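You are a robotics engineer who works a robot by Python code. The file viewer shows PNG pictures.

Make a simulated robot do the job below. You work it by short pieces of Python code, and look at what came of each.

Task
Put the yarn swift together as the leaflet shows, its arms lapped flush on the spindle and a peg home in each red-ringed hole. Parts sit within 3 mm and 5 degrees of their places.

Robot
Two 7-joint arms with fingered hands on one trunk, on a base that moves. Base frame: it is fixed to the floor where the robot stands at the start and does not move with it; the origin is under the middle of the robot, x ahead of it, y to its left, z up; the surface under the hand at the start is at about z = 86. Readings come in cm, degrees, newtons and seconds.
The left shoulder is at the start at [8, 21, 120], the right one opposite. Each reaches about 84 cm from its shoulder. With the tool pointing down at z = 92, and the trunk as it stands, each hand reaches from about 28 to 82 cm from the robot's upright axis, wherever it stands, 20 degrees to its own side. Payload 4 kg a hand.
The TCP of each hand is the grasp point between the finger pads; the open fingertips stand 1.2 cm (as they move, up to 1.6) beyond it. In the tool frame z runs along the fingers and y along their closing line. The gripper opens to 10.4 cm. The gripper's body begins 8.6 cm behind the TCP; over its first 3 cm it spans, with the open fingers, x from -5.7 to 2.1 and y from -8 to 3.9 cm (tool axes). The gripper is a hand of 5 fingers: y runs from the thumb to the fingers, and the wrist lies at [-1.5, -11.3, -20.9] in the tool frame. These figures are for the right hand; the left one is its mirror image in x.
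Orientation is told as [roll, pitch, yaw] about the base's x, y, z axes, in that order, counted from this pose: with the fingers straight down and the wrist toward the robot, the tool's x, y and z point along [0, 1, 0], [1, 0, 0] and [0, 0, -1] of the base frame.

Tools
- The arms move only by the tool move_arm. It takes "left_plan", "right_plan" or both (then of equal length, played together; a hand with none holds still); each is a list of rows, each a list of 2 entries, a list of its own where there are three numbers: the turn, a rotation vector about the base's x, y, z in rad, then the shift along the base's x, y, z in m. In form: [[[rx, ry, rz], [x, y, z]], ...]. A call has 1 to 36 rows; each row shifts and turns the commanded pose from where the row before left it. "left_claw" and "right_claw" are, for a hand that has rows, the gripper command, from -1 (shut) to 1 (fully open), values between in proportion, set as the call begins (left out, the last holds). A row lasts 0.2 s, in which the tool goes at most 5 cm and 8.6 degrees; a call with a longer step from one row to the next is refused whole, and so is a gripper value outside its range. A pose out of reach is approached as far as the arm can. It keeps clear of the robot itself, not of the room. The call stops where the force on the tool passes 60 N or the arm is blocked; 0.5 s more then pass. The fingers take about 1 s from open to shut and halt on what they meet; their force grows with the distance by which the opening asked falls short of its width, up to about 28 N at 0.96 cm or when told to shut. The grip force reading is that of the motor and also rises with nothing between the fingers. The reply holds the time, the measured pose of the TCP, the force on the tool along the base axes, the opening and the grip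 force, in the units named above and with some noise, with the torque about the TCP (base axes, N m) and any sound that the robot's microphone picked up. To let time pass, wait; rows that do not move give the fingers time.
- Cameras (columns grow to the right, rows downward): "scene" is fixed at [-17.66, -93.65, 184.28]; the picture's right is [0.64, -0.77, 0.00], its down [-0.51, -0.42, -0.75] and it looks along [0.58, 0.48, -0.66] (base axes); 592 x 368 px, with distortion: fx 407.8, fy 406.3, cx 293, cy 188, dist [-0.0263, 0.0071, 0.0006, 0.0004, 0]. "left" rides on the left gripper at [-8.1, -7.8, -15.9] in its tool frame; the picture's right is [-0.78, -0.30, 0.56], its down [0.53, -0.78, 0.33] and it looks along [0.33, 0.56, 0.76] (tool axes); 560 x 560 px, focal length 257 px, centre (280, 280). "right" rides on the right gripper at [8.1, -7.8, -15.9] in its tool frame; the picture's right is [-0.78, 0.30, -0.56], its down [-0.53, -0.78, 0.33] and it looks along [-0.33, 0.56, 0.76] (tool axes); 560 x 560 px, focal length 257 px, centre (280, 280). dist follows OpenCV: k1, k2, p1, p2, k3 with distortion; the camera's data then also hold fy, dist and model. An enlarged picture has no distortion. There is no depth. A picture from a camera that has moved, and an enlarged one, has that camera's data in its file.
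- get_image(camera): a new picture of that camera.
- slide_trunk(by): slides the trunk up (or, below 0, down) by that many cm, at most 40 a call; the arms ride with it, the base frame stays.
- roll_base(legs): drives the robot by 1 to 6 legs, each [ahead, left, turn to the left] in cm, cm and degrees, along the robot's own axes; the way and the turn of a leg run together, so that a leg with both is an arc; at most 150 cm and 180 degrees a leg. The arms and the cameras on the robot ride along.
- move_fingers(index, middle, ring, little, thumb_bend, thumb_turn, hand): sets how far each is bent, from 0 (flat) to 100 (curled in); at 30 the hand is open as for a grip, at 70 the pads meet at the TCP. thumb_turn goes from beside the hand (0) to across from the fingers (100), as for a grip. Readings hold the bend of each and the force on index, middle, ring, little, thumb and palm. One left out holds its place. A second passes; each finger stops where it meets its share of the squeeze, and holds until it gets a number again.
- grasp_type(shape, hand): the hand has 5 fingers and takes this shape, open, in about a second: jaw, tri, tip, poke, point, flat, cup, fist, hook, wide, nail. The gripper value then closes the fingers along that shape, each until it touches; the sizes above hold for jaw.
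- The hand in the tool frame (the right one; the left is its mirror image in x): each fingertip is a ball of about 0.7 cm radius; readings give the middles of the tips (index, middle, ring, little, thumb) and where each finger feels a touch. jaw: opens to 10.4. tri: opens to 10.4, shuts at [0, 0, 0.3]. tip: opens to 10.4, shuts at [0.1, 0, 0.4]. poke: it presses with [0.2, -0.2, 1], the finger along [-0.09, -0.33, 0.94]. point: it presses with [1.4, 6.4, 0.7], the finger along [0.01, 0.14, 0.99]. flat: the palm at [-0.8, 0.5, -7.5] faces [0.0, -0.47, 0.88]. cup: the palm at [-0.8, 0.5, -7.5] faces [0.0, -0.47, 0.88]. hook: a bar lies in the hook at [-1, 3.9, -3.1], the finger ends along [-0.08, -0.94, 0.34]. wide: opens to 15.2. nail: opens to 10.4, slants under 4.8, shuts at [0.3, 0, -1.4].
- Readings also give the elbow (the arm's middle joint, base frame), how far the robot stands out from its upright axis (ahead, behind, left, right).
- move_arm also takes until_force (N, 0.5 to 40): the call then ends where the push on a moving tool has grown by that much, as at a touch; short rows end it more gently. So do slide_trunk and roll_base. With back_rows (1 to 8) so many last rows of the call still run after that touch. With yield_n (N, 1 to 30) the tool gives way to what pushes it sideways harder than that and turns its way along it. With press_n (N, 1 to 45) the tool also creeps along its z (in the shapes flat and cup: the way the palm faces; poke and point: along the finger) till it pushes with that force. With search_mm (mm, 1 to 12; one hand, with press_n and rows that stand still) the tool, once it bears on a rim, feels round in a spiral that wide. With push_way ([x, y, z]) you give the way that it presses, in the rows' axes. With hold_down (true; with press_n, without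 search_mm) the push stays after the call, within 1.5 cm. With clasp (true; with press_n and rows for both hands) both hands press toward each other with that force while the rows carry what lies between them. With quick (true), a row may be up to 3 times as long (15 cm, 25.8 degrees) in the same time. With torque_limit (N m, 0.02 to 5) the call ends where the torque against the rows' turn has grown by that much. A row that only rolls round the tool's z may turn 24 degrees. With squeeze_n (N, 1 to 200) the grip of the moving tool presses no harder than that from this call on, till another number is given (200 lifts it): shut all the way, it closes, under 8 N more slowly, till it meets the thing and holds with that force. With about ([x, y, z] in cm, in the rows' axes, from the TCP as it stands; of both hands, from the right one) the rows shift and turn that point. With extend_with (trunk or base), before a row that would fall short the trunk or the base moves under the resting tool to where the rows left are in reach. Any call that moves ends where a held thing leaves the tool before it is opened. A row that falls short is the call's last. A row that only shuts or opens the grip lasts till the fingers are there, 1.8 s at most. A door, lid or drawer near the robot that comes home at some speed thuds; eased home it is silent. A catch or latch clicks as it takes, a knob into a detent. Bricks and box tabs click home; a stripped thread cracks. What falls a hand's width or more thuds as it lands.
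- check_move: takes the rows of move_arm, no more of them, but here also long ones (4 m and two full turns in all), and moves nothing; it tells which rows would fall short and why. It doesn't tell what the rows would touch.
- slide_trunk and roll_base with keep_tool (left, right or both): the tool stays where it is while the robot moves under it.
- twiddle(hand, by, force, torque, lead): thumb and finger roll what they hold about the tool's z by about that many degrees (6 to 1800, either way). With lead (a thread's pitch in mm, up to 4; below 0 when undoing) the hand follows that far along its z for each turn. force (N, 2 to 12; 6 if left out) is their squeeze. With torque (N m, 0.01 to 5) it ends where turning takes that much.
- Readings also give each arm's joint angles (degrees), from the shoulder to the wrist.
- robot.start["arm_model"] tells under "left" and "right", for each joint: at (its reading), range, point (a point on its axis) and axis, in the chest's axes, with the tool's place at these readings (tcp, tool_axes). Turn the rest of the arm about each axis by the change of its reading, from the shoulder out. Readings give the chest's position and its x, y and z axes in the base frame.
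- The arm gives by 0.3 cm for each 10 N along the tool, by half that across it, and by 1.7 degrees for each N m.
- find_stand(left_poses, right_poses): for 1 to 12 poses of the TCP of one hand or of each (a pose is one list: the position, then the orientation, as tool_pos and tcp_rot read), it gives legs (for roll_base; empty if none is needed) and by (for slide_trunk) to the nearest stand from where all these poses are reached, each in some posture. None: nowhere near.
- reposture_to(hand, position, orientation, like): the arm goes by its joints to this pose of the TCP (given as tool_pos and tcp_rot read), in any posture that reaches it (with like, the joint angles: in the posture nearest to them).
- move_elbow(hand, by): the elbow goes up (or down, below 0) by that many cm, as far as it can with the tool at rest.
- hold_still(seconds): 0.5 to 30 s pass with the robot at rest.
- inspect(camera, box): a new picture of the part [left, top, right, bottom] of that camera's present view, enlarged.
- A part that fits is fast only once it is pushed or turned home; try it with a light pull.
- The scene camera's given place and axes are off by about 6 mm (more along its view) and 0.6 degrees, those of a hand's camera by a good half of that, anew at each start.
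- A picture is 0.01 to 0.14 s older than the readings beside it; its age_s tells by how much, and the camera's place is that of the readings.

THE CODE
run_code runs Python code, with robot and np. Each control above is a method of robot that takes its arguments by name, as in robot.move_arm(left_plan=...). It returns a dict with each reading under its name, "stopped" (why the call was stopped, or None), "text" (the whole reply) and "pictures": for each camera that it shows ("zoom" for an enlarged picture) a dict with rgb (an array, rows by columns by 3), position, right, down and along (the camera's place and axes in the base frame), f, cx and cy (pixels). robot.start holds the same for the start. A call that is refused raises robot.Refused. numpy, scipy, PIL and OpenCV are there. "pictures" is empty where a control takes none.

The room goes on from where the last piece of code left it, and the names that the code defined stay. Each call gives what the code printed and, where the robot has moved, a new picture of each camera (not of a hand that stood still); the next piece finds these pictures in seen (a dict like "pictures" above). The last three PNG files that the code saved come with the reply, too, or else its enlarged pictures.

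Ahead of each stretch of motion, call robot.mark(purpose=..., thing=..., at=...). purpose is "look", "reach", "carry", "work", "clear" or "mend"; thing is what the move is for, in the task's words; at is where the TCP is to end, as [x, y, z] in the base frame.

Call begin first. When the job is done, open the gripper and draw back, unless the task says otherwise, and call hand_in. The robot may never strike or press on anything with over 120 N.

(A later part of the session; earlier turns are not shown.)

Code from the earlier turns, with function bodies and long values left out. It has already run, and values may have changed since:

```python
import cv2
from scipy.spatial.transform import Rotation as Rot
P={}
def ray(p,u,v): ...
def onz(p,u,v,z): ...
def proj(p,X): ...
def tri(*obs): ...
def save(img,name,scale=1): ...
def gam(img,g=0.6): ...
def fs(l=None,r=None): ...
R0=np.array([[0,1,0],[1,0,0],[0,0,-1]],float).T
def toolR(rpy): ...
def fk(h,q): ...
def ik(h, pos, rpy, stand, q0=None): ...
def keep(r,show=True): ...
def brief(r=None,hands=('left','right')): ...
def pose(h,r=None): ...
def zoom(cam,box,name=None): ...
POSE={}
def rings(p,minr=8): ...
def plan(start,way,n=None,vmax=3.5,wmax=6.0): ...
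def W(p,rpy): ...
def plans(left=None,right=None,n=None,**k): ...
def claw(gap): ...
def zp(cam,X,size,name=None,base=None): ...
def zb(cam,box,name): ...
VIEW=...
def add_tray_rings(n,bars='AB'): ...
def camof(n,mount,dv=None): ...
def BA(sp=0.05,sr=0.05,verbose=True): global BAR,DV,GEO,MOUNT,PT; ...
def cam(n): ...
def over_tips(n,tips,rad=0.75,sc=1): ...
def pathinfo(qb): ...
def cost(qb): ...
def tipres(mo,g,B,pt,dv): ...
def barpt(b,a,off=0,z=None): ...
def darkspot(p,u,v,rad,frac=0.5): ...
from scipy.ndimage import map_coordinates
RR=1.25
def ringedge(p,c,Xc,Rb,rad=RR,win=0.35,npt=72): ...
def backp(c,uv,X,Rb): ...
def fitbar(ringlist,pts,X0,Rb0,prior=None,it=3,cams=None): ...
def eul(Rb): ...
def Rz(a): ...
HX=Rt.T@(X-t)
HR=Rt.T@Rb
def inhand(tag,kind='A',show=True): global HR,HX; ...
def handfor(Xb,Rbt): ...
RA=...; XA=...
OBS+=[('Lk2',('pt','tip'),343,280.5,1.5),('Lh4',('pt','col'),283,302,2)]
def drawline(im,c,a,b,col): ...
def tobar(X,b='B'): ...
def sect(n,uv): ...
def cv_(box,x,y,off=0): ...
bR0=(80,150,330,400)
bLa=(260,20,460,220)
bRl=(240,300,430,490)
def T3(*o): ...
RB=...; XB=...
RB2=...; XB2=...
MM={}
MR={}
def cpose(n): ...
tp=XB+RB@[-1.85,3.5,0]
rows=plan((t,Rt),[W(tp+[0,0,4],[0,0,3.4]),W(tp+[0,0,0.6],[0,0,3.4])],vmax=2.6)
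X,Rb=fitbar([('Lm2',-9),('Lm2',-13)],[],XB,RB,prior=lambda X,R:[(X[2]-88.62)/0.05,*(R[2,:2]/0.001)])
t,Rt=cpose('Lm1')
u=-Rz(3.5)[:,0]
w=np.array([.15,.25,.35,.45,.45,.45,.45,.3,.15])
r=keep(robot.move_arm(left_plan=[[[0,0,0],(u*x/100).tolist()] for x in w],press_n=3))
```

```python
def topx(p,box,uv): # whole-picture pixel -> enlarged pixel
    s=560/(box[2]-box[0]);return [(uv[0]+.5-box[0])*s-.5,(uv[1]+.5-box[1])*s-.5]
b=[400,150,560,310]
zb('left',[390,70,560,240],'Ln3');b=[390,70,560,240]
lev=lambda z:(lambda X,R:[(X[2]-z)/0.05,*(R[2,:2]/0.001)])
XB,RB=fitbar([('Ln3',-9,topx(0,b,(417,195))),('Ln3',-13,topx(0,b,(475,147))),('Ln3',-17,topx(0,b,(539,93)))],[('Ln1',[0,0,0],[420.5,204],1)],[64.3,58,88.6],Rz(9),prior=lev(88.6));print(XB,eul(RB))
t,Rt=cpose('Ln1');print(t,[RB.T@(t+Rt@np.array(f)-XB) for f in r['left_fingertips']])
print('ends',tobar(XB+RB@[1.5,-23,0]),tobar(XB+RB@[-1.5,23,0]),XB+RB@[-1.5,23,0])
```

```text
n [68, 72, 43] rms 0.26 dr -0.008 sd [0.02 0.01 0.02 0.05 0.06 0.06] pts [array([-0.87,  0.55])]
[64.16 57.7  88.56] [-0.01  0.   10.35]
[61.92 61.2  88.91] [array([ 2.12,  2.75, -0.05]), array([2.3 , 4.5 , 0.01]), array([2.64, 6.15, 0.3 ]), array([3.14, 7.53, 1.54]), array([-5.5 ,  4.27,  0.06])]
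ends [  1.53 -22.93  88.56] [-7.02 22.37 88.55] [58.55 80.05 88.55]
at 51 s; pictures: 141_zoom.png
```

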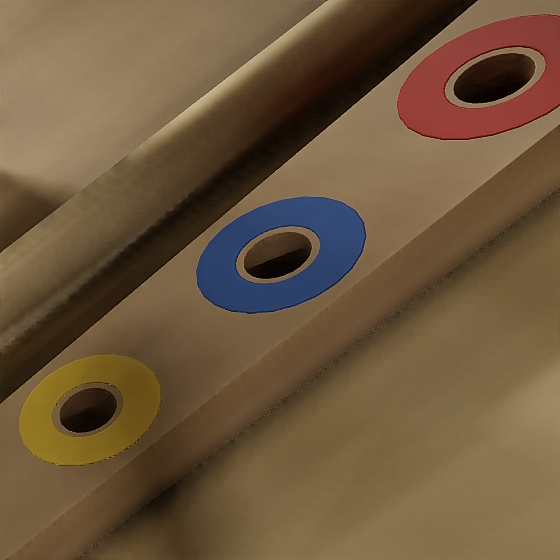

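```python
yb=eul(RB)[2];GB=XB+RB@[-1.1,3.5,0];GB[2]=88.1
robot.mark(purpose="reach",thing="upper arm (notch down) in the tray",at=GB.tolist())
rows=plan((t,Rt),[W(GB+[0,0,0.6],[0,0,yb]),W(GB,[0,0,yb])],n=5,vmax=0.4,wmax=3)
r=keep(robot.move_arm(left_plan=rows,until_force=4))
if not r['stopped']:
    r=keep(robot.move_arm(left_plan=[[[0,0,0],[0,0,0]]],left_claw=-1))
    print(r.get('left_touch'),r['left_fingertips'])
    if r['left_finger forces'][4]>20 and r['left_fingertips'][0][1]-r['left_fingertips'][4][1]>3.3:
        robot.mark(purpose="carry",thing="upper arm (notch down) to the spindle",at=[60.5,60,103])
        p0,Rq=pose('left')
        r=keep(robot.move_arm(**plans(left=[(p0+[0,0,3.5],Rq),(p0+[-2,-2,14.7],Rq)],vmax=2.2)))
        print(r.get('left_touch'),r['left_fingertips'])
```

```text
t 52.2 stopped None base [7.74, 21.72, 0.1] chest [8.39, 21.95, 134.01]
left [62.4, 61.03, 88.14] [0.1, 0.0, 10.3] F [-0.2, -0.1, 0.2] T [0.01, 0.0, 0.01] gap 6.39 ff [0.1, 0.0, 0.1, 0.0, 0.0, 0.1] q [-10.1, 31.2, 59.2, 71.9, -3.1, -59.4, -41.1]
right [48.46, -0.33, 120.98] [0.2, 0.1, 45.1] F [0.1, 0.2, -0.6] T [0.01, 0.01, 0.0] gap 10.36 ff [0.0, 0.0, 0.1, 0.0, 0.0, 0.1] q [64.4, 64.7, -49.2, 116.4, 84.3, -99.1, -4.7]
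t 55.0 stopped None base [7.74, 21.72, 0.1] chest [8.39, 21.95, 134.01]
left [62.39, 61.01, 88.09] [0.1, 0.1, 10.2] F [-0.5, -0.2, -0.1] T [-0.01, 0.01, -0.04] gap 3.03 ff [14.1, 3.9, 4.5, 0.0, 22.3, 0.0] q [-10.1, 31.1, 59.2, 71.9, -3.0, -59.3, -41.2]
right [48.46, -0.33, 120.98] [0.2, 0.1, 45.1] F [0.0, 0.0, -0.3] T [-0.03, 0.02, -0.02] gap 10.36 ff [0.0, 0.0, 0.0, 0.1, 0.0, 0.1] q [64.4, 64.7, -49.2, 116.4, 84.3, -99.1, -4.7]
[[-0.63, 2.12, 0.26], [1.06, 2.1, 0.25], [2.74, 1.99, 0.05], None, [-0.14, -0.85, 0.24]] [[-0.59, 2.5, 0.39], [1.21, 2.66, 0.3], [2.68, 2.51, 0.03], [4.38, 2.53, -1.14], [-0.08, -1.47, 0.15]]
t 57.2 stopped None base [7.74, 21.72, 0.1] chest [8.41, 21.94, 134.01]
left [60.54, 58.94, 103.03] [0.2, 0.0, 10.4] F [0.5, -0.5, -1.1] T [0.08, 0.03, 0.02] gap 2.99 ff [14.5, 3.9, 4.9, 0.1, 23.0, 0.1] q [-13.4, 37.9, 54.4, 94.9, -10.8, -85.2, -35.7]
right [48.47, -0.33, 120.98] [0.2, 0.1, 45.1] F [-0.1, -0.2, -1.3] T [0.01, 0.01, -0.02] gap 10.36 ff [0.1, 0.0, 0.1, 0.1, 0.0, 0.0] q [64.5, 64.7, -49.2, 116.5, 84.3, -99.1, -4.7]
[[-0.56, 2.16, 0.43], [1.12, 2.05, 0.2], [2.85, 1.91, -0.12], None, [-0.09, -0.91, 0.22]] [[-0.57, 2.61, 0.48], [1.06, 2.57, 0.33], [2.83, 2.48, -0.02], [4.38, 2.53, -1.14], [-0.08, -1.47, 0.15]]
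at 57 s; pictures: scene, left
```

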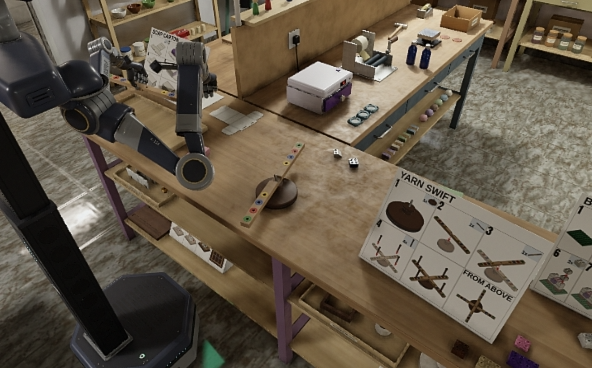

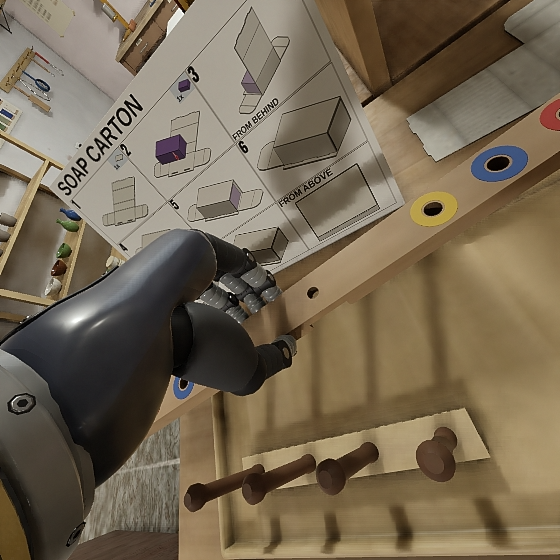

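```python
def inhandB(tag,guess=None,show=True):
    global HX,HR
    b1=[390,110,560,280];b2=[262,245,362,345];b3=[130,345,230,445]
    zb('left',b1,tag+'1');zb('left',b2,tag+'2');zb('left',b3,tag+'3')
    t,Rt=cpose(tag+'1')
    X,Rb=t+Rt@HX,Rt@HR
    if guess: X,Rb=fitbar([(tag+'1',-9,topx(0,b1,guess[0])),(tag+'1',-13,topx(0,b1,guess[1])),(tag+'3',13,topx(0,b3,guess[2]))],[(tag+'2',[0,0,0],topx(0,b2,guess[3]),2)],X,Rb,it=0)
    else:
        gs=[]
        for c_,u,v,e,*_ in rings(P[tag+'1']):
            if e<0.5 and c_ in 'yb':
                a={'y':-9,'b':-13}[c_]
                if np.linalg.norm(proj(cam(tag+'1'),X+Rb@[0,a,0])-[u,v])<70: gs.append((tag+'1',a,[u,v]))
        if gs: X,Rb=fitbar(gs,[(tag+'2',[0,0,0],proj(cam(tag+'2'),X),3)],X,Rb,it=0)
    X,Rb=fitbar([(tag+'1',-9),(tag+'1',-13),(tag+'1',-17),(tag+'3',13),(tag+'3',17)],[],X,Rb,it=4)
    HX=Rt.T@(X-t);HR=Rt.T@Rb
    print('bar',X,eul(Rb),'in hand',HX,eul(R0@HR))
    if show:
        ims=[]
        for k in '123':
            n=tag+k;im=gam(P[n]['rgb']).copy()
            for a,z,rad in [(0,0,0.44)]+[(a,0,RR) for a in (-9,-13,13,17)]:
                th=np.linspace(0,2*np.pi,24);uv=proj(cam(n),X+np.c_[rad*np.cos(th),a+rad*np.sin(th),z+0*th]@Rb.T)
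                for q in uv:
                    if np.abs(q).max()<2000: cv2.circle(im,tuple(np.round(q).astype(int)),1,(255,0,255),-1)
            ims.append(im)
        save(np.hstack(ims),'a.png')
    return X,Rb
HX=np.array([-3.5,0.6,-0.3]);HR=R0.T@Rot.from_euler('x',4,degrees=True).as_matrix()
X,Rb=inhandB('Lo',guess=[(433,209),(499,164),(183,384),(313,293)])
zb('left',[175,430,295,550],'Lo4');zb('left',[305,385,475,555],'Lo5')
save(np.hstack([gam(P[n]['rgb']) for n in ('Lo4','Lo5')]),'b.png')
```

```text
n [] rms 0.53 dr 0.0 sd [0.02 0.02 0.03 0.7  2.96 0.24] pts [array([0.05, 0.85])]
n [41, 72, 16, 42, 0] rms 0.67 dr -0.005 sd [0.01 0.01 0.01 0.11 0.33 0.03] pts []
bar [ 61.86  55.43 103.16] [ 3.15  1.34 14.93] in hand [-3.64  0.8  -0.23] [3.   1.43 4.42]
at 57 s; pictures: a.png, b.png
```

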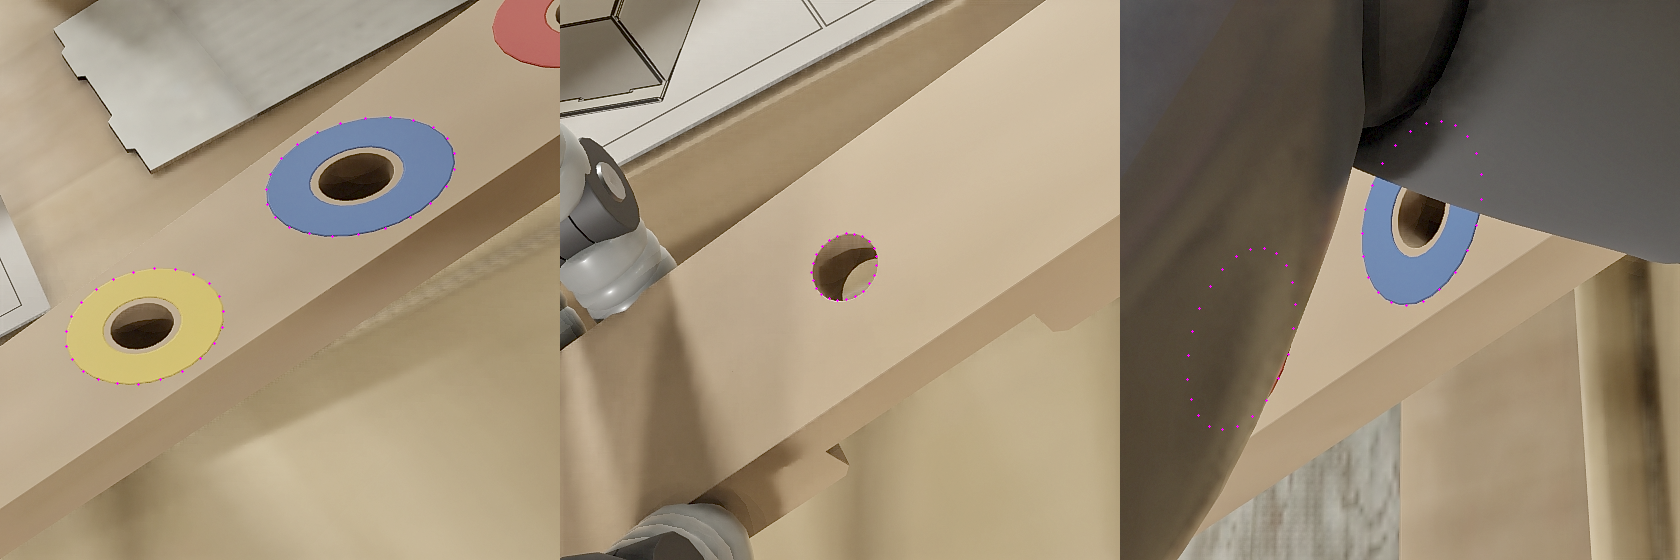

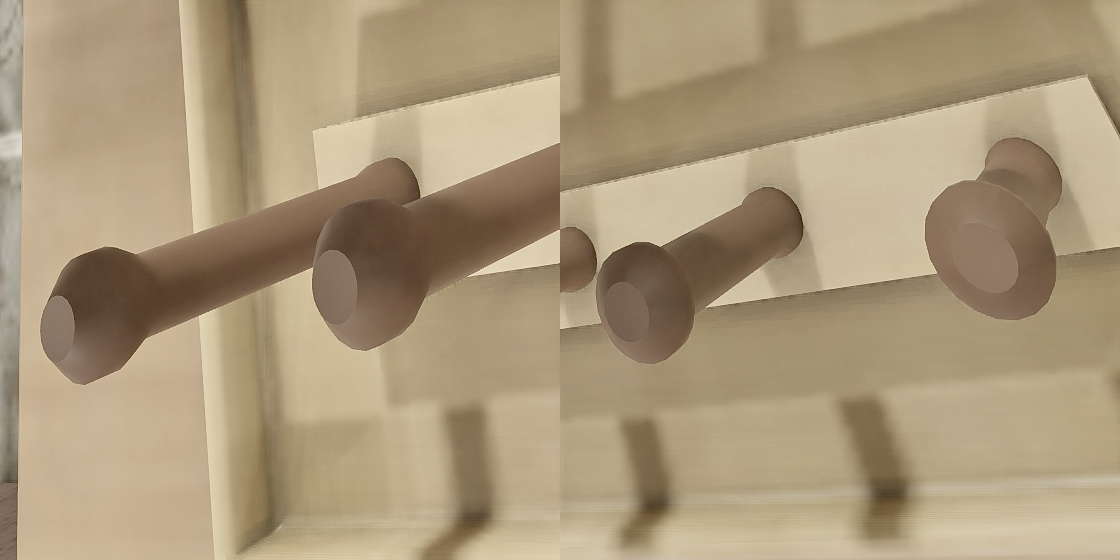

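```python
VIEW['Lo4']='Lo';VIEW['Lo5']='Lo'
OBS+=[('Lo4',('pt','p4'),57.5,328,1.5),('Lo4',('pt','p3'),334.5,287,1.5),('Lo5',('pt','p2'),66.5,311.5,1.5),('Lo5',('pt','p1'),424,257,1.5),('Lb3',('pt','p4'),57,461,1.5),('Re1',('pt','p4'),0,0,1e4)]
OBS.pop()
VIEW['Re1']='Re';OBS+=[('Re1',('pt','p3'),180,39,1.5),('Re1',('pt','p2'),245,205,1.5),('Re1',('pt','p1'),313,379,1.5)]
BA(verbose=False);print({k:PT[k] for k in PT})
SP=np.array([59.68,-19.63])
YAWB=eul(RA)[2]+90
tgt=handfor([SP[0],SP[1],95.75+3+1.8],Rz(YAWB));print(tgt[0],eul(tgt[1]@R0.T))
robot.mark(purpose="carry",thing="upper arm (notch down) onto the spindle",at=(tgt[0]-[0,0,6.45]).tolist())
r=keep(robot.roll_base(legs=[[0,-44,0]]))
d=plans(left=[(tgt[0]+[0,6,1.5],tgt[1]),tgt],vmax=3.0)
c=robot.check_move(**d);print(c['text'])
if c['text'].startswith('every'):
    r=keep(robot.move_arm(**d));print(r['left_elbow'])
    X,Rb=inhandB('Lp')
```

```text
{'col': array([ 59.66, -19.63,  92.34]), 'holeA': array([57.04, 55.23, 87.67]), 'p1': array([51.1 , 52.55, 98.96]), 'p2': array([50.7, 59.5, 99. ]), 'p3': array([50.28, 66.45, 99.01]), 'p4': array([49.99, 72.83, 99.5 ]), 'tip': array([ 59.68, -19.61,  95.71])}
[ 58.11 -16.27 100.11] [-2.88 -1.66 12.83]
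t 60.2 stopped None base [8.1, -22.73, -0.1] chest [8.37, -22.38, 134.07]
left [60.6, 14.52, 102.63] [0.1, 0.0, 10.3] F [-0.1, -0.3, -1.8] T [0.06, 0.04, 0.0] gap 2.87 ff [14.1, 3.7, 5.2, 0.1, 22.5, 0.0] q [-13.3, 37.9, 54.4, 94.8, -10.7, -85.2, -35.7]
right [48.5, -44.65, 120.89] [0.1, 0.1, 44.9] F [-0.2, 0.3, -0.3] T [0.05, -0.01, 0.01] gap 10.36 ff [0.1, 0.1, 0.0, 0.1, 0.0, 0.0] q [64.4, 64.7, -49.2, 116.5, 84.3, -99.1, -4.7]
every row is in reach
left fingertips at the last pose, as now bent (base frame): [[60.7, -16.5, 100.1], [60.3, -14.8, 100.1], [59.8, -13.2, 100.3], [59.5, -11.7, 101.4], [56.7, -16.8, 100.1]]
t 63.5 stopped None base [8.1, -22.74, -0.2] chest [8.29, -22.68, 133.9]
left [58.0, -16.51, 100.43] [-2.8, -1.8, 12.9] F [0.5, -0.1, -1.2] T [0.06, 0.0, 0.03] gap 2.87 ff [14.1, 3.8, 5.1, 0.0, 22.6, 0.0] q [-64.6, 25.0, 48.0, 99.8, -32.8, -78.7, 22.4]
right [48.3, -44.94, 120.77] [0.2, 0.0, 44.9] F [0.0, 0.5, -0.3] T [-0.01, 0.01, 0.04] gap 10.36 ff [0.1, 0.1, 0.0, 0.0, 0.1, 0.0] q [64.4, 64.8, -49.2, 116.4, 84.3, -99.0, -4.7]
[19.55, -12.77, 106.38]
n [] rms 0.43 dr 0.0 sd [0.1  0.06 0.18 1.32 2.92 0.66] pts [array([0.43, 0.81])]
n [72, 72, 8, 38, 0] rms 0.33 dr -0.005 sd [0.01 0.01 0.01 0.11 0.34 0.03] pts []
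bar [ 59.33 -19.87 100.7 ] [ 0.72 -0.66 15.43] in hand [-3.59  0.65 -0.16] [3.52 0.86 2.62]
at 63 s; pictures: scene, right, left, a.png
```

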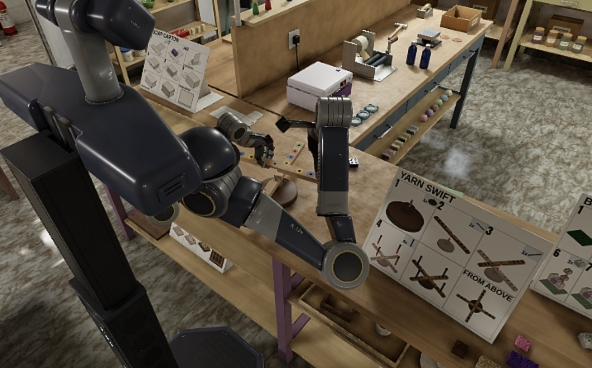

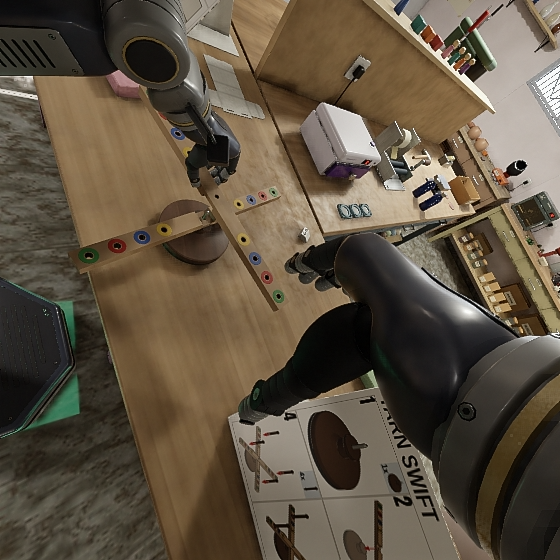

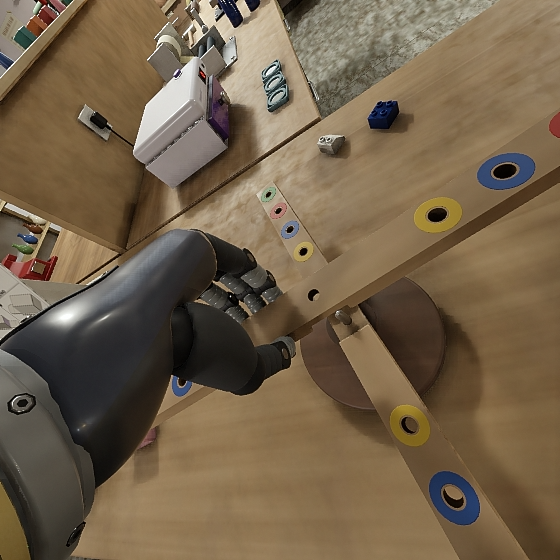

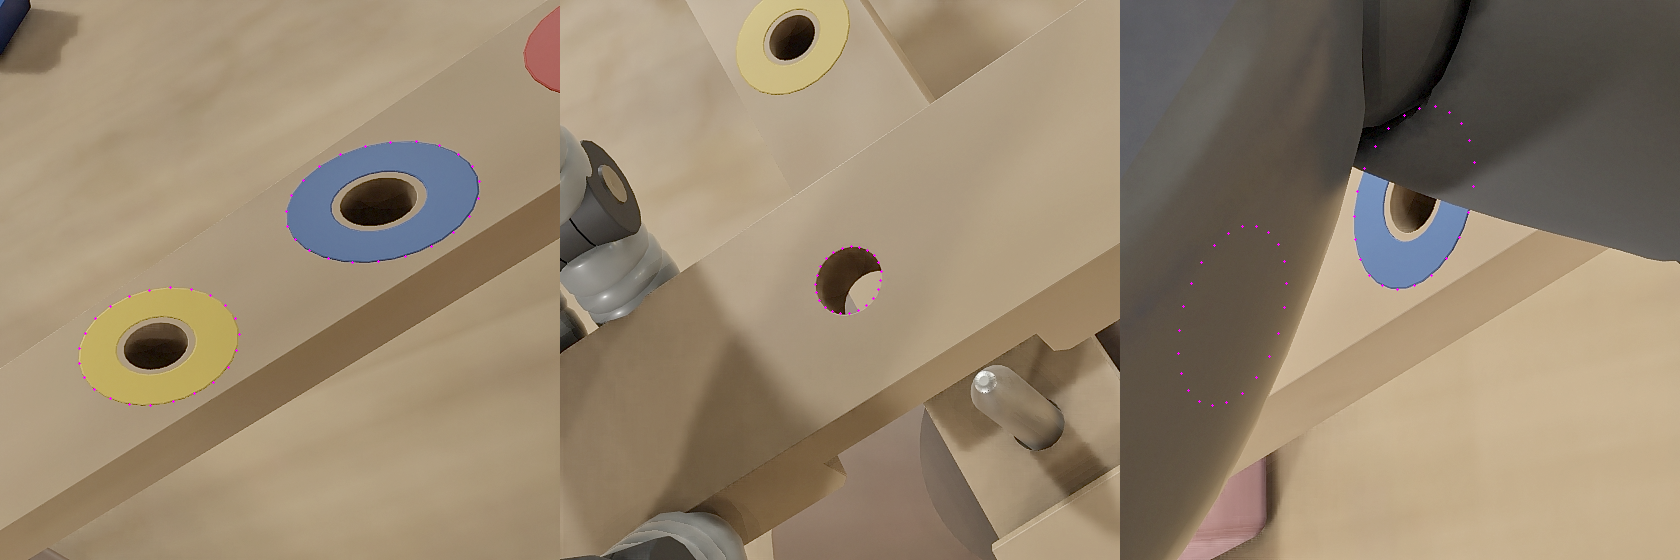

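```python
zb('left',[365,385,515,535],'Lp4');zb('left',[240,175,340,275],'Lp5')
b4=[365,385,515,535];b5=[240,175,340,275]
XA,RA=fitbar([('Lp4',-9,topx(0,b4,(409,425))),('Lp4',-13,topx(0,b4,(454,497))),('Lp5',9,topx(0,b5,(303,251))),('Lp5',13,topx(0,b5,(290,229))),('Lp5',17,topx(0,b5,(279,211))),('Lp5',21,topx(0,b5,(268,194)))],[],XA,RA);print(XA,eul(RA))
tip=onz(cam('Lp2'),425,380,XA[2]+1.66);print('tip',tip)
print('upper hole bottom',X+Rb@[0,0,-0.9],eul(Rb))
```

```text
n [72, 72, 0, 2, 0, 10] rms 1.24 dr -0.004 sd [0.01 0.01 0.04 1.87 0.51 0.03] pts []
[ 59.52 -19.91  94.18] [  0.37   0.66 -73.32]
tip [ 59.45 -19.89  95.84]
upper hole bottom [ 59.33 -19.86  99.8 ] [ 0.72 -0.66 15.43]
at 63 s; pictures: 158_zoom.png, 159_zoom.png
```

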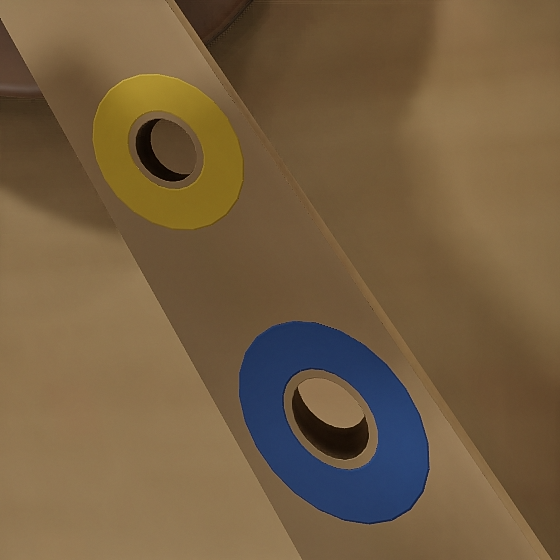

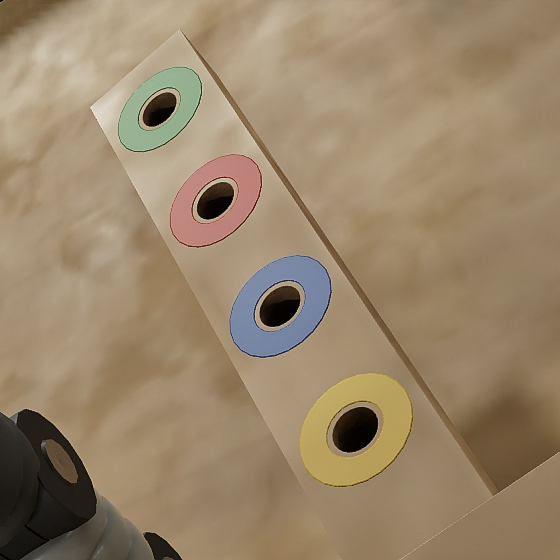

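```python
def ringedge(p,c,Xc,Rb,rad=RR,win=0.3,npt=72):
    img=cv2.GaussianBlur(p['rgb'].astype(np.float32),(3,3),0);ts=np.linspace(-win,win,61);rays=[]
    for a in np.linspace(0,2*np.pi,npt,endpoint=False):
        X=Xc+np.outer(rad+ts,Rb@[np.cos(a),np.sin(a),0])
        if ((X-c['position'])@c['along']).min()<1: continue
        uv=proj(c,X)
        if uv.min()<1 or uv[:,0].max()>img.shape[1]-2 or uv[:,1].max()>img.shape[0]-2: continue
        col=np.stack([map_coordinates(img[...,k],[uv[:,1],uv[:,0]],order=1) for k in range(3)],1)
        rays.append((uv,col/(col.sum(1,keepdims=True)+1e-3),col.sum(1)))
    good=[(uv,ch,b) for uv,ch,b in rays if np.linalg.norm(np.median(ch[:6],0)-np.median(ch[-14:-8],0))>0.04 and ch[-14:-8,0].mean()>ch[-14:-8,2].mean()+0.07]
    if len(good)<6: return np.zeros((0,2))
    ci=np.median([np.median(ch[:6],0) for _,ch,_ in good],0);co=np.median([np.median(ch[-14:-8],0) for _,ch,_ in good],0)
    e=(co-ci);D=np.linalg.norm(e);e=e/D;out=[]
    for uv,ch,b in good:
        s=(ch-ci)@e/D;off=np.linalg.norm(ch-ci-np.outer(s*D,e),axis=1)
        if abs(np.median(s[:6]))>0.35 or np.median(off[:6])>0.35*D: continue
        k=np.argmax(s>0.5)
        if k<3 or k>53 or abs(np.median(s[k+3:k+7])-1)>0.35 or np.median(off[k+3:k+7])>0.35*D: continue
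        f=(0.5-s[k-1])/(s[k]-s[k-1]);out.append(uv[k-1]+(uv[k]-uv[k-1])*f)
    return np.array(out).reshape(-1,2)
XA,RA=fitbar([('Lp4',-9,[169,150]),('Lp4',-13,[331,418]),('Lp5',9,[356,429]),('Lp5',13,[280,305.5]),('Lp5',17,[216,200]),('Lp5',21,[160,108.5])],[],XA,RA);print(XA,eul(RA))
X,Rb=fitbar([('Lp1',-9),('Lp1',-13),('Lp1',-17),('Lp3',13)],[],X,Rb);print(X,eul(Rb))
print('tip',onz(cam('Lp2'),425,380,XA[2]+1.66))
```

```text
n [72, 72, 72, 72, 72, 59] rms 0.36 dr -0.0 sd [0.   0.   0.01 0.22 0.07 0.01] pts []
[ 59.5  -19.82  94.11] [ -0.03   0.03 -72.83]
n [72, 72, 11, 38] rms 0.19 dr -0.004 sd [0.01 0.01 0.01 0.11 0.33 0.03] pts []
[ 59.33 -19.87 100.7 ] [ 0.72 -0.77 15.42]
tip [ 59.48 -19.87  95.77]
at 63 s; pictures: none, as the robot has not moved
```

```python
t,Rt=cpose('Lp1');HX=Rt.T@(X-t);HR=Rt.T@Rb
tg=handfor([59.49,-19.85,97.1],Rz(17.1))
rows=plan((t,Rt),[(tg[0]+[0,0,1.2],tg[1]),tg],n=5)
rows+=[[[0,0,0],[0,0,-0.003]]]*9+[[[0,0,0],[0,0,-0.0015]]]*2
robot.mark(purpose="carry",thing="upper arm (notch down) onto the spindle",at=(tg[0]-[0,0,3.0]).tolist())
r=keep(robot.move_arm(left_plan=rows,until_force=6))
X,Rb=inhandB('Lq')
cr=robot.get_image(camera='right')['pictures'];zp('right',PT['tip']-[0,0,1],110,'Rq1',base=cr)
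zb('left',[262,245,382,365],'Lq4')
save(np.hstack([gam(P['Rq1']['rgb']),gam(P['Lq4']['rgb'])]),'b.png')
```

```text
t 67.3 stopped None base [8.1, -22.74, -0.2] chest [8.26, -22.67, 133.9]
left [58.05, -16.55, 93.74] [-3.5, -1.0, 14.2] F [-0.4, 0.4, 0.1] T [0.05, -0.02, 0.01] gap 2.84 ff [14.6, 4.0, 3.6, 0.0, 22.4, 0.0] q [-65.9, 18.6, 49.2, 92.3, -30.1, -69.2, 31.0]
right [48.29, -44.95, 120.77] [0.2, -0.1, 44.9] F [-0.4, 0.7, -0.4] T [-0.01, 0.02, 0.02] gap 10.36 ff [0.1, 0.0, 0.0, 0.0, 0.0, 0.0] q [64.4, 64.8, -49.2, 116.4, 84.3, -99.0, -4.7]
n [] rms 0.05 dr 0.0 sd [0.09 0.05 0.16 1.23 2.88 0.55] pts [array([0.07, 0.1 ])]
n [72, 72, 14, 38, 0] rms 0.19 dr -0.004 sd [0.01 0.01 0.01 0.12 0.32 0.03] pts []
bar [ 59.57 -19.75  94.04] [ 0.01 -0.02 16.99] in hand [-3.58  0.68 -0.15] [3.6  0.88 2.78]
at 67 s; pictures: scene, left, a.png, b.png
```

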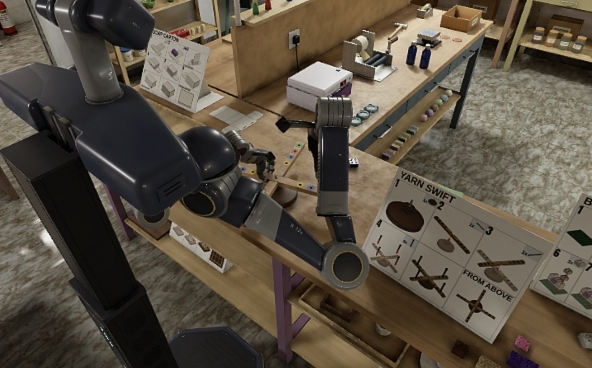

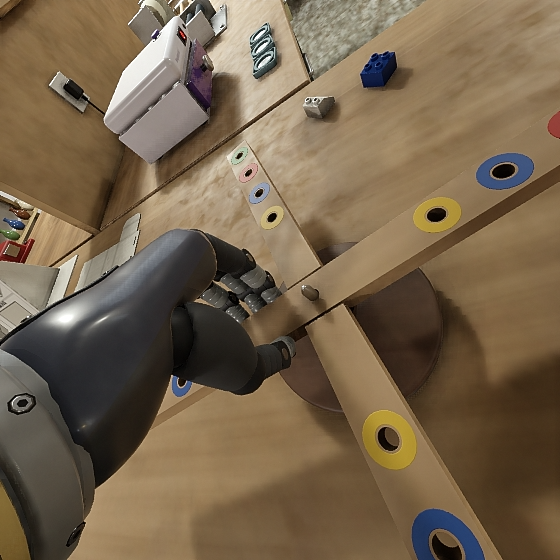

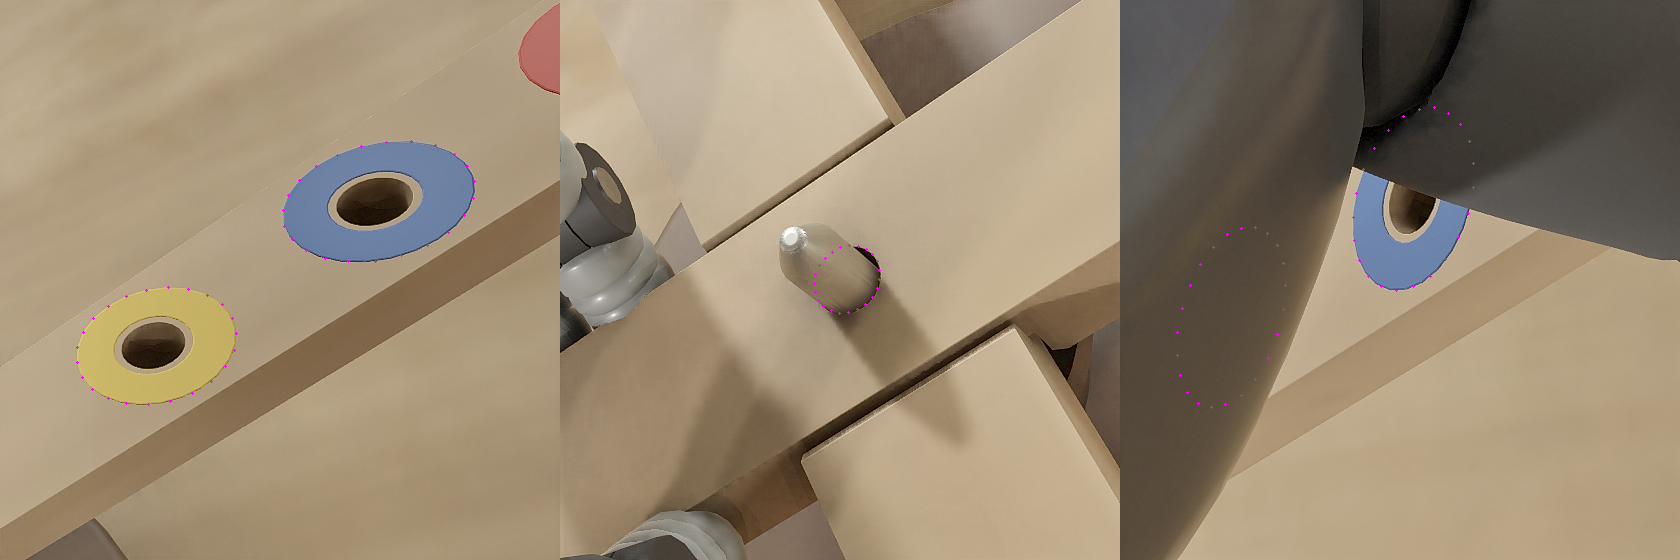

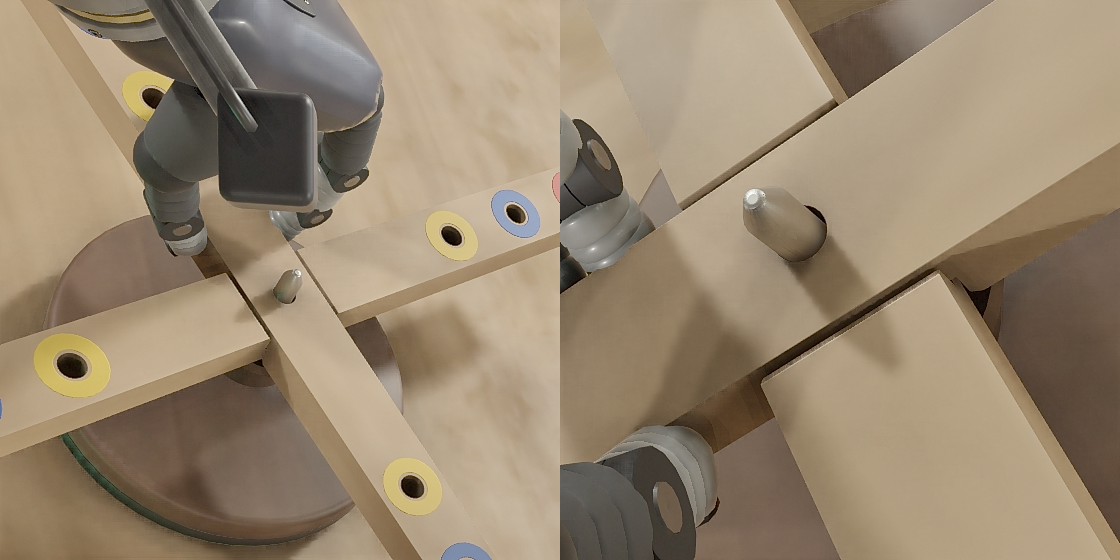

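```python
b4=[345,400,505,560];b5=[212,138,312,238]
zb('left',b4,'Lq5');zb('left',b5,'Lq6')
XA,RA=fitbar([('Lq5',-9,topx(0,b4,(389,439))),('Lq5',-13,topx(0,b4,(445,544))),('Lq6',9,topx(0,b5,(272,217))),('Lq6',13,topx(0,b5,(259,193))),('Lq6',17,topx(0,b5,(248,173))),('Lq6',21,topx(0,b5,(239,156)))],[],XA,RA);print('lower',XA,eul(RA),'upper',X,eul(Rb))
u=(PT['p3']-PT['p1'])/2;PEG={1:PT['p1'],2:PT['p2'],3:PT['p3'],4:PT['p3']+u};print(PEG)
print(onz(cam('Lo4'),57.5,328,99),onz(cam('Lb3'),57,461,99))
HOLE={'near':XA+RA@[0,-17,0],'far':XA+RA@[0,17,0],'left':X+Rb@[0,17,0],'right':X+Rb@[0,-17,0]};print(HOLE)
q0=[0,30,25,90,10,-80,-30]
for yb,items in [(-2,[(PEG[4],45),(PEG[3],45),(HOLE['left'],-25),(HOLE['near'],-50)]),(-14,[(PEG[2],45),(PEG[1],45),(HOLE['far'],-20),(HOLE['right'],-40)])]:
    for p,y in items:
        for z in ((96.1,108) if p[1]>30 else (101.4,108)):
            print(yb,p[:2],z,y,*ik('left',[p[0],p[1],z],[0,0,y],(8.3,yb,0,134),q0=q0))
```

```text
n [72, 40, 45, 72, 0, 16] rms 0.3 dr 0.001 sd [0.   0.   0.01 0.25 0.08 0.01] pts []
lower [ 59.51 -19.73  94.03] [  0.06   0.21 -72.87] upper [ 59.57 -19.75  94.04] [ 0.01 -0.02 16.99]
{1: array([51.1 , 52.55, 98.96]), 2: array([50.7, 59.5, 99. ]), 3: array([50.28, 66.45, 99.01]), 4: array([49.87, 73.39, 99.04])}
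[49.88 73.38 99.  ] [49.95 73.48 99.  ]
{'near': array([ 43.26, -24.73,  94.01]), 'far': array([ 75.76, -14.72,  94.05]), 'left': array([54.6 , -3.5 , 94.04]), 'right': array([ 64.53, -36.01,  94.04])}
-2 [49.87 73.39] 96.1 45 0.0 [ 50  60  46  34 -18 -54 -37] [ 33.  37. 118.]
-2 [49.87 73.39] 108 45 0.0 [ 43  72  59  46 -33 -68 -40] [ 38.  37. 124.]
-2 [50.28 66.45] 96.1 45 0.0 [ 35  50  52  58 -16 -62 -36] [ 35.  30. 114.]
-2 [50.28 66.45] 108 45 0.0 [ 29  66  63  67 -33 -75 -42] [ 41.  30. 121.]
-2 [54.6 -3.5] 101.4 -25 0.0 [-31  20   2 101  -3 -84   3] [ 23.  15. 105.]
-2 [54.6 -3.5] 108 -25 0.0 [ -4  32 -32 105   9 -96  17] [ 31.  19. 108.]
-2 [ 43.26 -24.73] 101.4 -50 0.0 [-30  37 -43  85  11 -79  25] [ 32.  12. 109.]
-2 [ 43.26 -24.73] 108 -50 0.0 [-27  48 -47  89  19 -88  30] [ 36.  10. 113.]
-14 [50.7 59.5] 96.1 45 0.0 [ 46  57  47  40 -17 -56 -36] [ 34.  23. 117.]
-14 [50.7 59.5] 108 45 0.0 [ 40  69  57  51 -31 -70 -38] [ 38.  23. 123.]
-14 [51.1  52.55] 96.1 45 0.0 [ 32  46  49  62 -14 -63 -32] [ 35.  17. 112.]
-14 [51.1  52.55] 108 45 0.0 [ 28  61  55  70 -27 -78 -36] [ 39.  18. 118.]
-14 [ 75.76 -14.72] 101.4 -20 0.0 [-10  54 -19  48  13 -63   5] [ 39.   3. 115.]
-14 [ 75.76 -14.72] 108 -20 0.0 [-10  60 -20  52  14 -72   6] [ 41.   3. 117.]
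-14 [ 64.53 -36.01] 101.4 -40 0.0 [-29  59 -33  43  21 -60  12] [ 38.  -4. 117.]
-14 [ 64.53 -36.01] 108 -40 0.0 [-26  65 -38  47  26 -68  14] [ 40.  -4. 120.]
at 67 s; pictures: 168_zoom.png, 169_zoom.png
```

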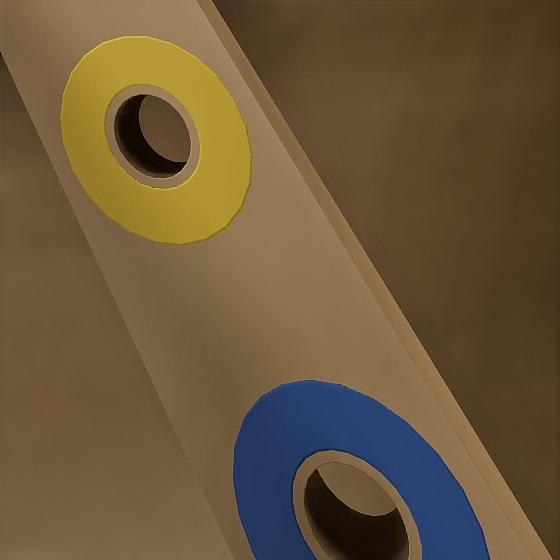

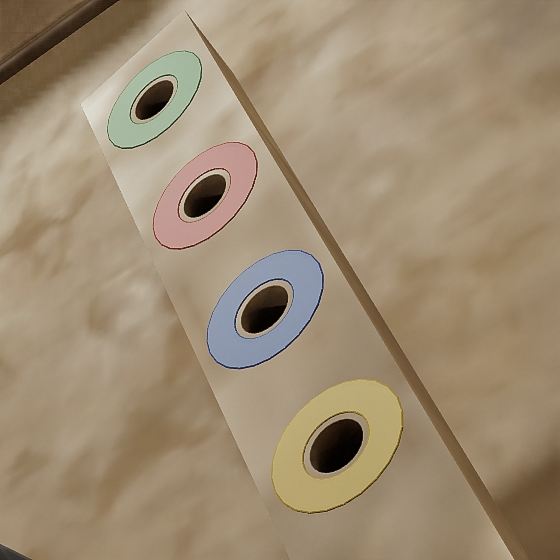

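```python
t,Rt=pose('left')
robot.mark(purpose="clear",thing="upper arm (notch down) on the spindle",at=(t+[0,0,9]).tolist())
r=keep(robot.move_arm(left_plan=[[[0,0,0],[0,0,0]]],left_claw=claw(6.4)))
r=keep(robot.move_arm(**plans(left=[(t+[0,0,9],Rt)],vmax=2.8)))
robot.mark(purpose="reach",thing="first peg in the block",at=[PEG[4][0],PEG[4][1],96.1])
r=keep(robot.grasp_type(shape='tri',hand='left'));print(r['left_fingertips'],r['left_bend'])
r=keep(robot.roll_base(legs=[[0,20.5,0]]))
d=plans(left=[W([PEG[4][0]+0.5,PEG[4][1]-6,105],[0,0,42]),W([PEG[4][0],PEG[4][1],103],[0,0,45])],right=[W([40,-46,116],[0,0,45])],vmax=4)
print(len(d['left_plan']),robot.check_move(**d)['text'])
```

```text
t 68.9 stopped None base [8.1, -22.74, -0.2] chest [8.26, -22.68, 133.9]
left [58.13, -16.54, 93.63] [-3.7, -1.2, 14.2] F [-0.6, 0.7, -1.3] T [0.01, 0.0, -0.01] gap 6.26 ff [0.1, 0.1, 0.0, 0.1, 0.0, 0.0] q [-65.9, 18.4, 49.2, 92.2, -30.0, -69.0, 31.2]
right [48.29, -44.96, 120.77] [0.3, -0.1, 45.1] F [-0.2, -0.3, 0.0] T [0.02, -0.02, -0.03] gap 10.36 ff [0.0, 0.1, 0.0, 0.0, 0.1, 0.1] q [64.4, 64.8, -49.2, 116.4, 84.3, -99.0, -4.7]
t 70.3 stopped None base [8.1, -22.74, -0.2] chest [8.27, -22.69, 133.93]
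left [58.01, -16.5, 102.92] [-3.2, -0.8, 14.7] F [0.8, 0.3, -0.5] T [-0.01, 0.05, 0.02] gap 6.26 ff [0.0, 0.0, 0.0, 0.0, 0.1, 0.1] q [-63.0, 29.1, 46.8, 101.1, -35.2, -83.2, 21.1]
right [48.29, -44.95, 120.76] [0.3, -0.1, 45.1] F [0.4, 0.8, -0.5] T [-0.01, -0.01, 0.0] gap 10.36 ff [0.1, 0.1, 0.0, 0.0, 0.1, 0.0] q [64.4, 64.7, -49.3, 116.4, 84.2, -99.0, -4.7]
t 71.2 stopped None base [8.1, -22.74, -0.2] chest [8.27, -22.69, 133.93]
left [58.01, -16.52, 102.89] [-3.2, -0.8, 14.7] F [-0.2, 0.1, -0.1] T [0.02, 0.0, 0.03] gap 10.27 ff [0.0, 0.1, 0.1, 0.0, 0.0, 0.0] q [-63.1, 29.0, 46.8, 101.1, -35.2, -83.1, 21.2]
right [48.29, -44.96, 120.77] [0.3, -0.1, 45.1] F [0.4, -0.6, 0.8] T [0.0, 0.01, 0.02] gap 10.36 ff [0.0, 0.0, 0.1, 0.1, 0.1, 0.0] q [64.4, 64.7, -49.2, 116.4, 84.2, -99.0, -4.7]
[[-0.88, 5.4, 0.45], [0.88, 5.84, 0.37], [2.43, -0.74, -5.0], [3.67, -0.92, -5.55], [0.05, -6.02, 0.18]] [33.0, 30.0, 92.0, 92.0, 33.0, 97.0]
t 73.4 stopped None base [8.29, -2.85, -0.1] chest [8.37, -2.29, 133.98]
left [58.06, 4.06, 102.87] [-3.3, -0.7, 14.5] F [0.4, 0.0, 0.0] T [0.01, -0.02, -0.01] gap 10.27 ff [0.1, 0.0, 0.1, 0.0, 0.0, 0.1] q [-62.9, 29.1, 46.8, 101.1, -34.8, -83.1, 20.7]
right [48.4, -24.4, 120.8] [0.0, 0.0, 45.1] F [-0.1, 1.4, 0.6] T [-0.02, 0.02, 0.04] gap 10.36 ff [0.1, 0.0, 0.1, 0.0, 0.0, 0.0] q [64.4, 64.7, -49.3, 116.4, 84.2, -99.0, -4.7]
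22 every row is in reach
left fingertips at the last pose, as now bent (base frame): [[54.4, 76.5, 102.6], [53.4, 78.1, 102.6], [47.6, 74.6, 108.5], [46.7, 75.4, 109.2], [45.7, 69.0, 102.8]]
right fingertips at the last pose, as now bent (base frame): [[43.6, -41.4, 115.8], [44.8, -42.6, 115.7], [46.0, -43.8, 116.1], [47.0, -45.0, 118.0], [35.7, -50.1, 115.9]]
at 73 s; pictures: scene, right, left
```

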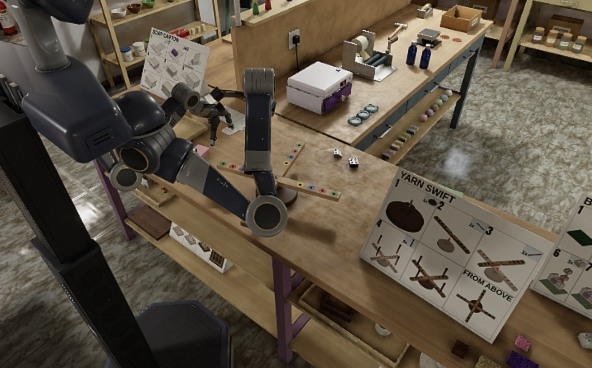

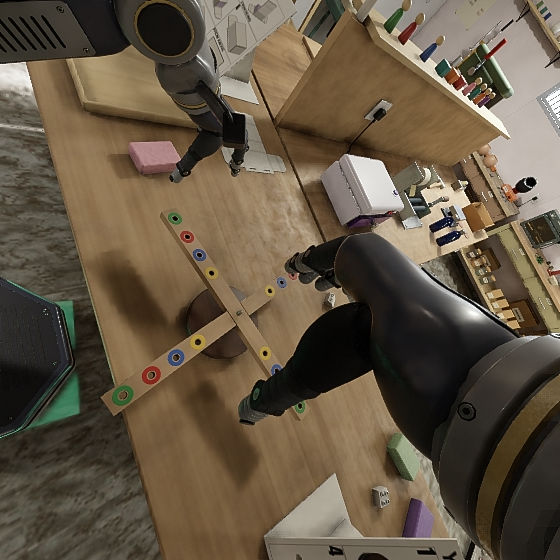

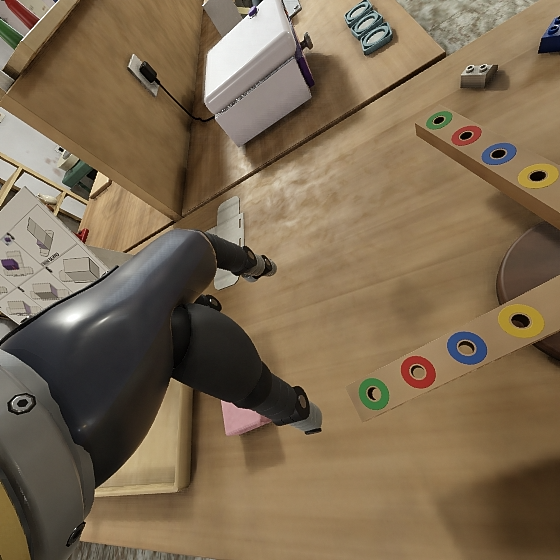

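```python
robot.mark(purpose="reach",thing="first peg in the block",at=[PEG[4][0],PEG[4][1],96.1])
r=keep(robot.move_arm(**d,left_claw=claw(5.2)));print(r['left_fingertips'],r['left_elbow'])
cl=robot.get_image(camera='left')['pictures']
zp('left',PEG[4]-[0,0,3],110,'Lr1',base=cl)
c=cam('Lr1');print(proj(c,PEG[4]),proj(c,PEG[4]-[0,0,10.2]))
save(gam(P['Lr1']['rgb']),'a.png')
```

```text
t 78.6 stopped None base [8.29, -2.86, -0.1] chest [8.29, -2.2, 134.04]
left [49.8, 73.38, 102.92] [0.3, 0.2, 44.7] F [0.5, 0.0, -0.3] T [0.01, 0.03, -0.01] gap 5.14 ff [0.0, 0.0, 0.0, 0.1, 0.1, 0.0] q [46.0, 65.6, 51.9, 42.1, -24.3, -63.5, -37.5]
right [39.78, -45.92, 116.11] [0.1, 0.0, 45.1] F [0.2, 0.0, -0.2] T [-0.01, -0.03, 0.0] gap 10.36 ff [0.0, 0.0, 0.1, 0.1, 0.0, 0.0] q [98.3, 59.5, -50.5, 98.5, 93.6, -108.2, -49.8]
[[-0.79, 3.24, 0.42], [0.88, 3.31, 0.39], [2.48, -0.71, -5.45], [3.62, -0.78, -6.24], [0.01, -3.41, 0.33]] [35.79, 36.86, 120.51]
[181.9  260.82] [401.44 334.61]
at 79 s; pictures: scene, right, left, a.png
```

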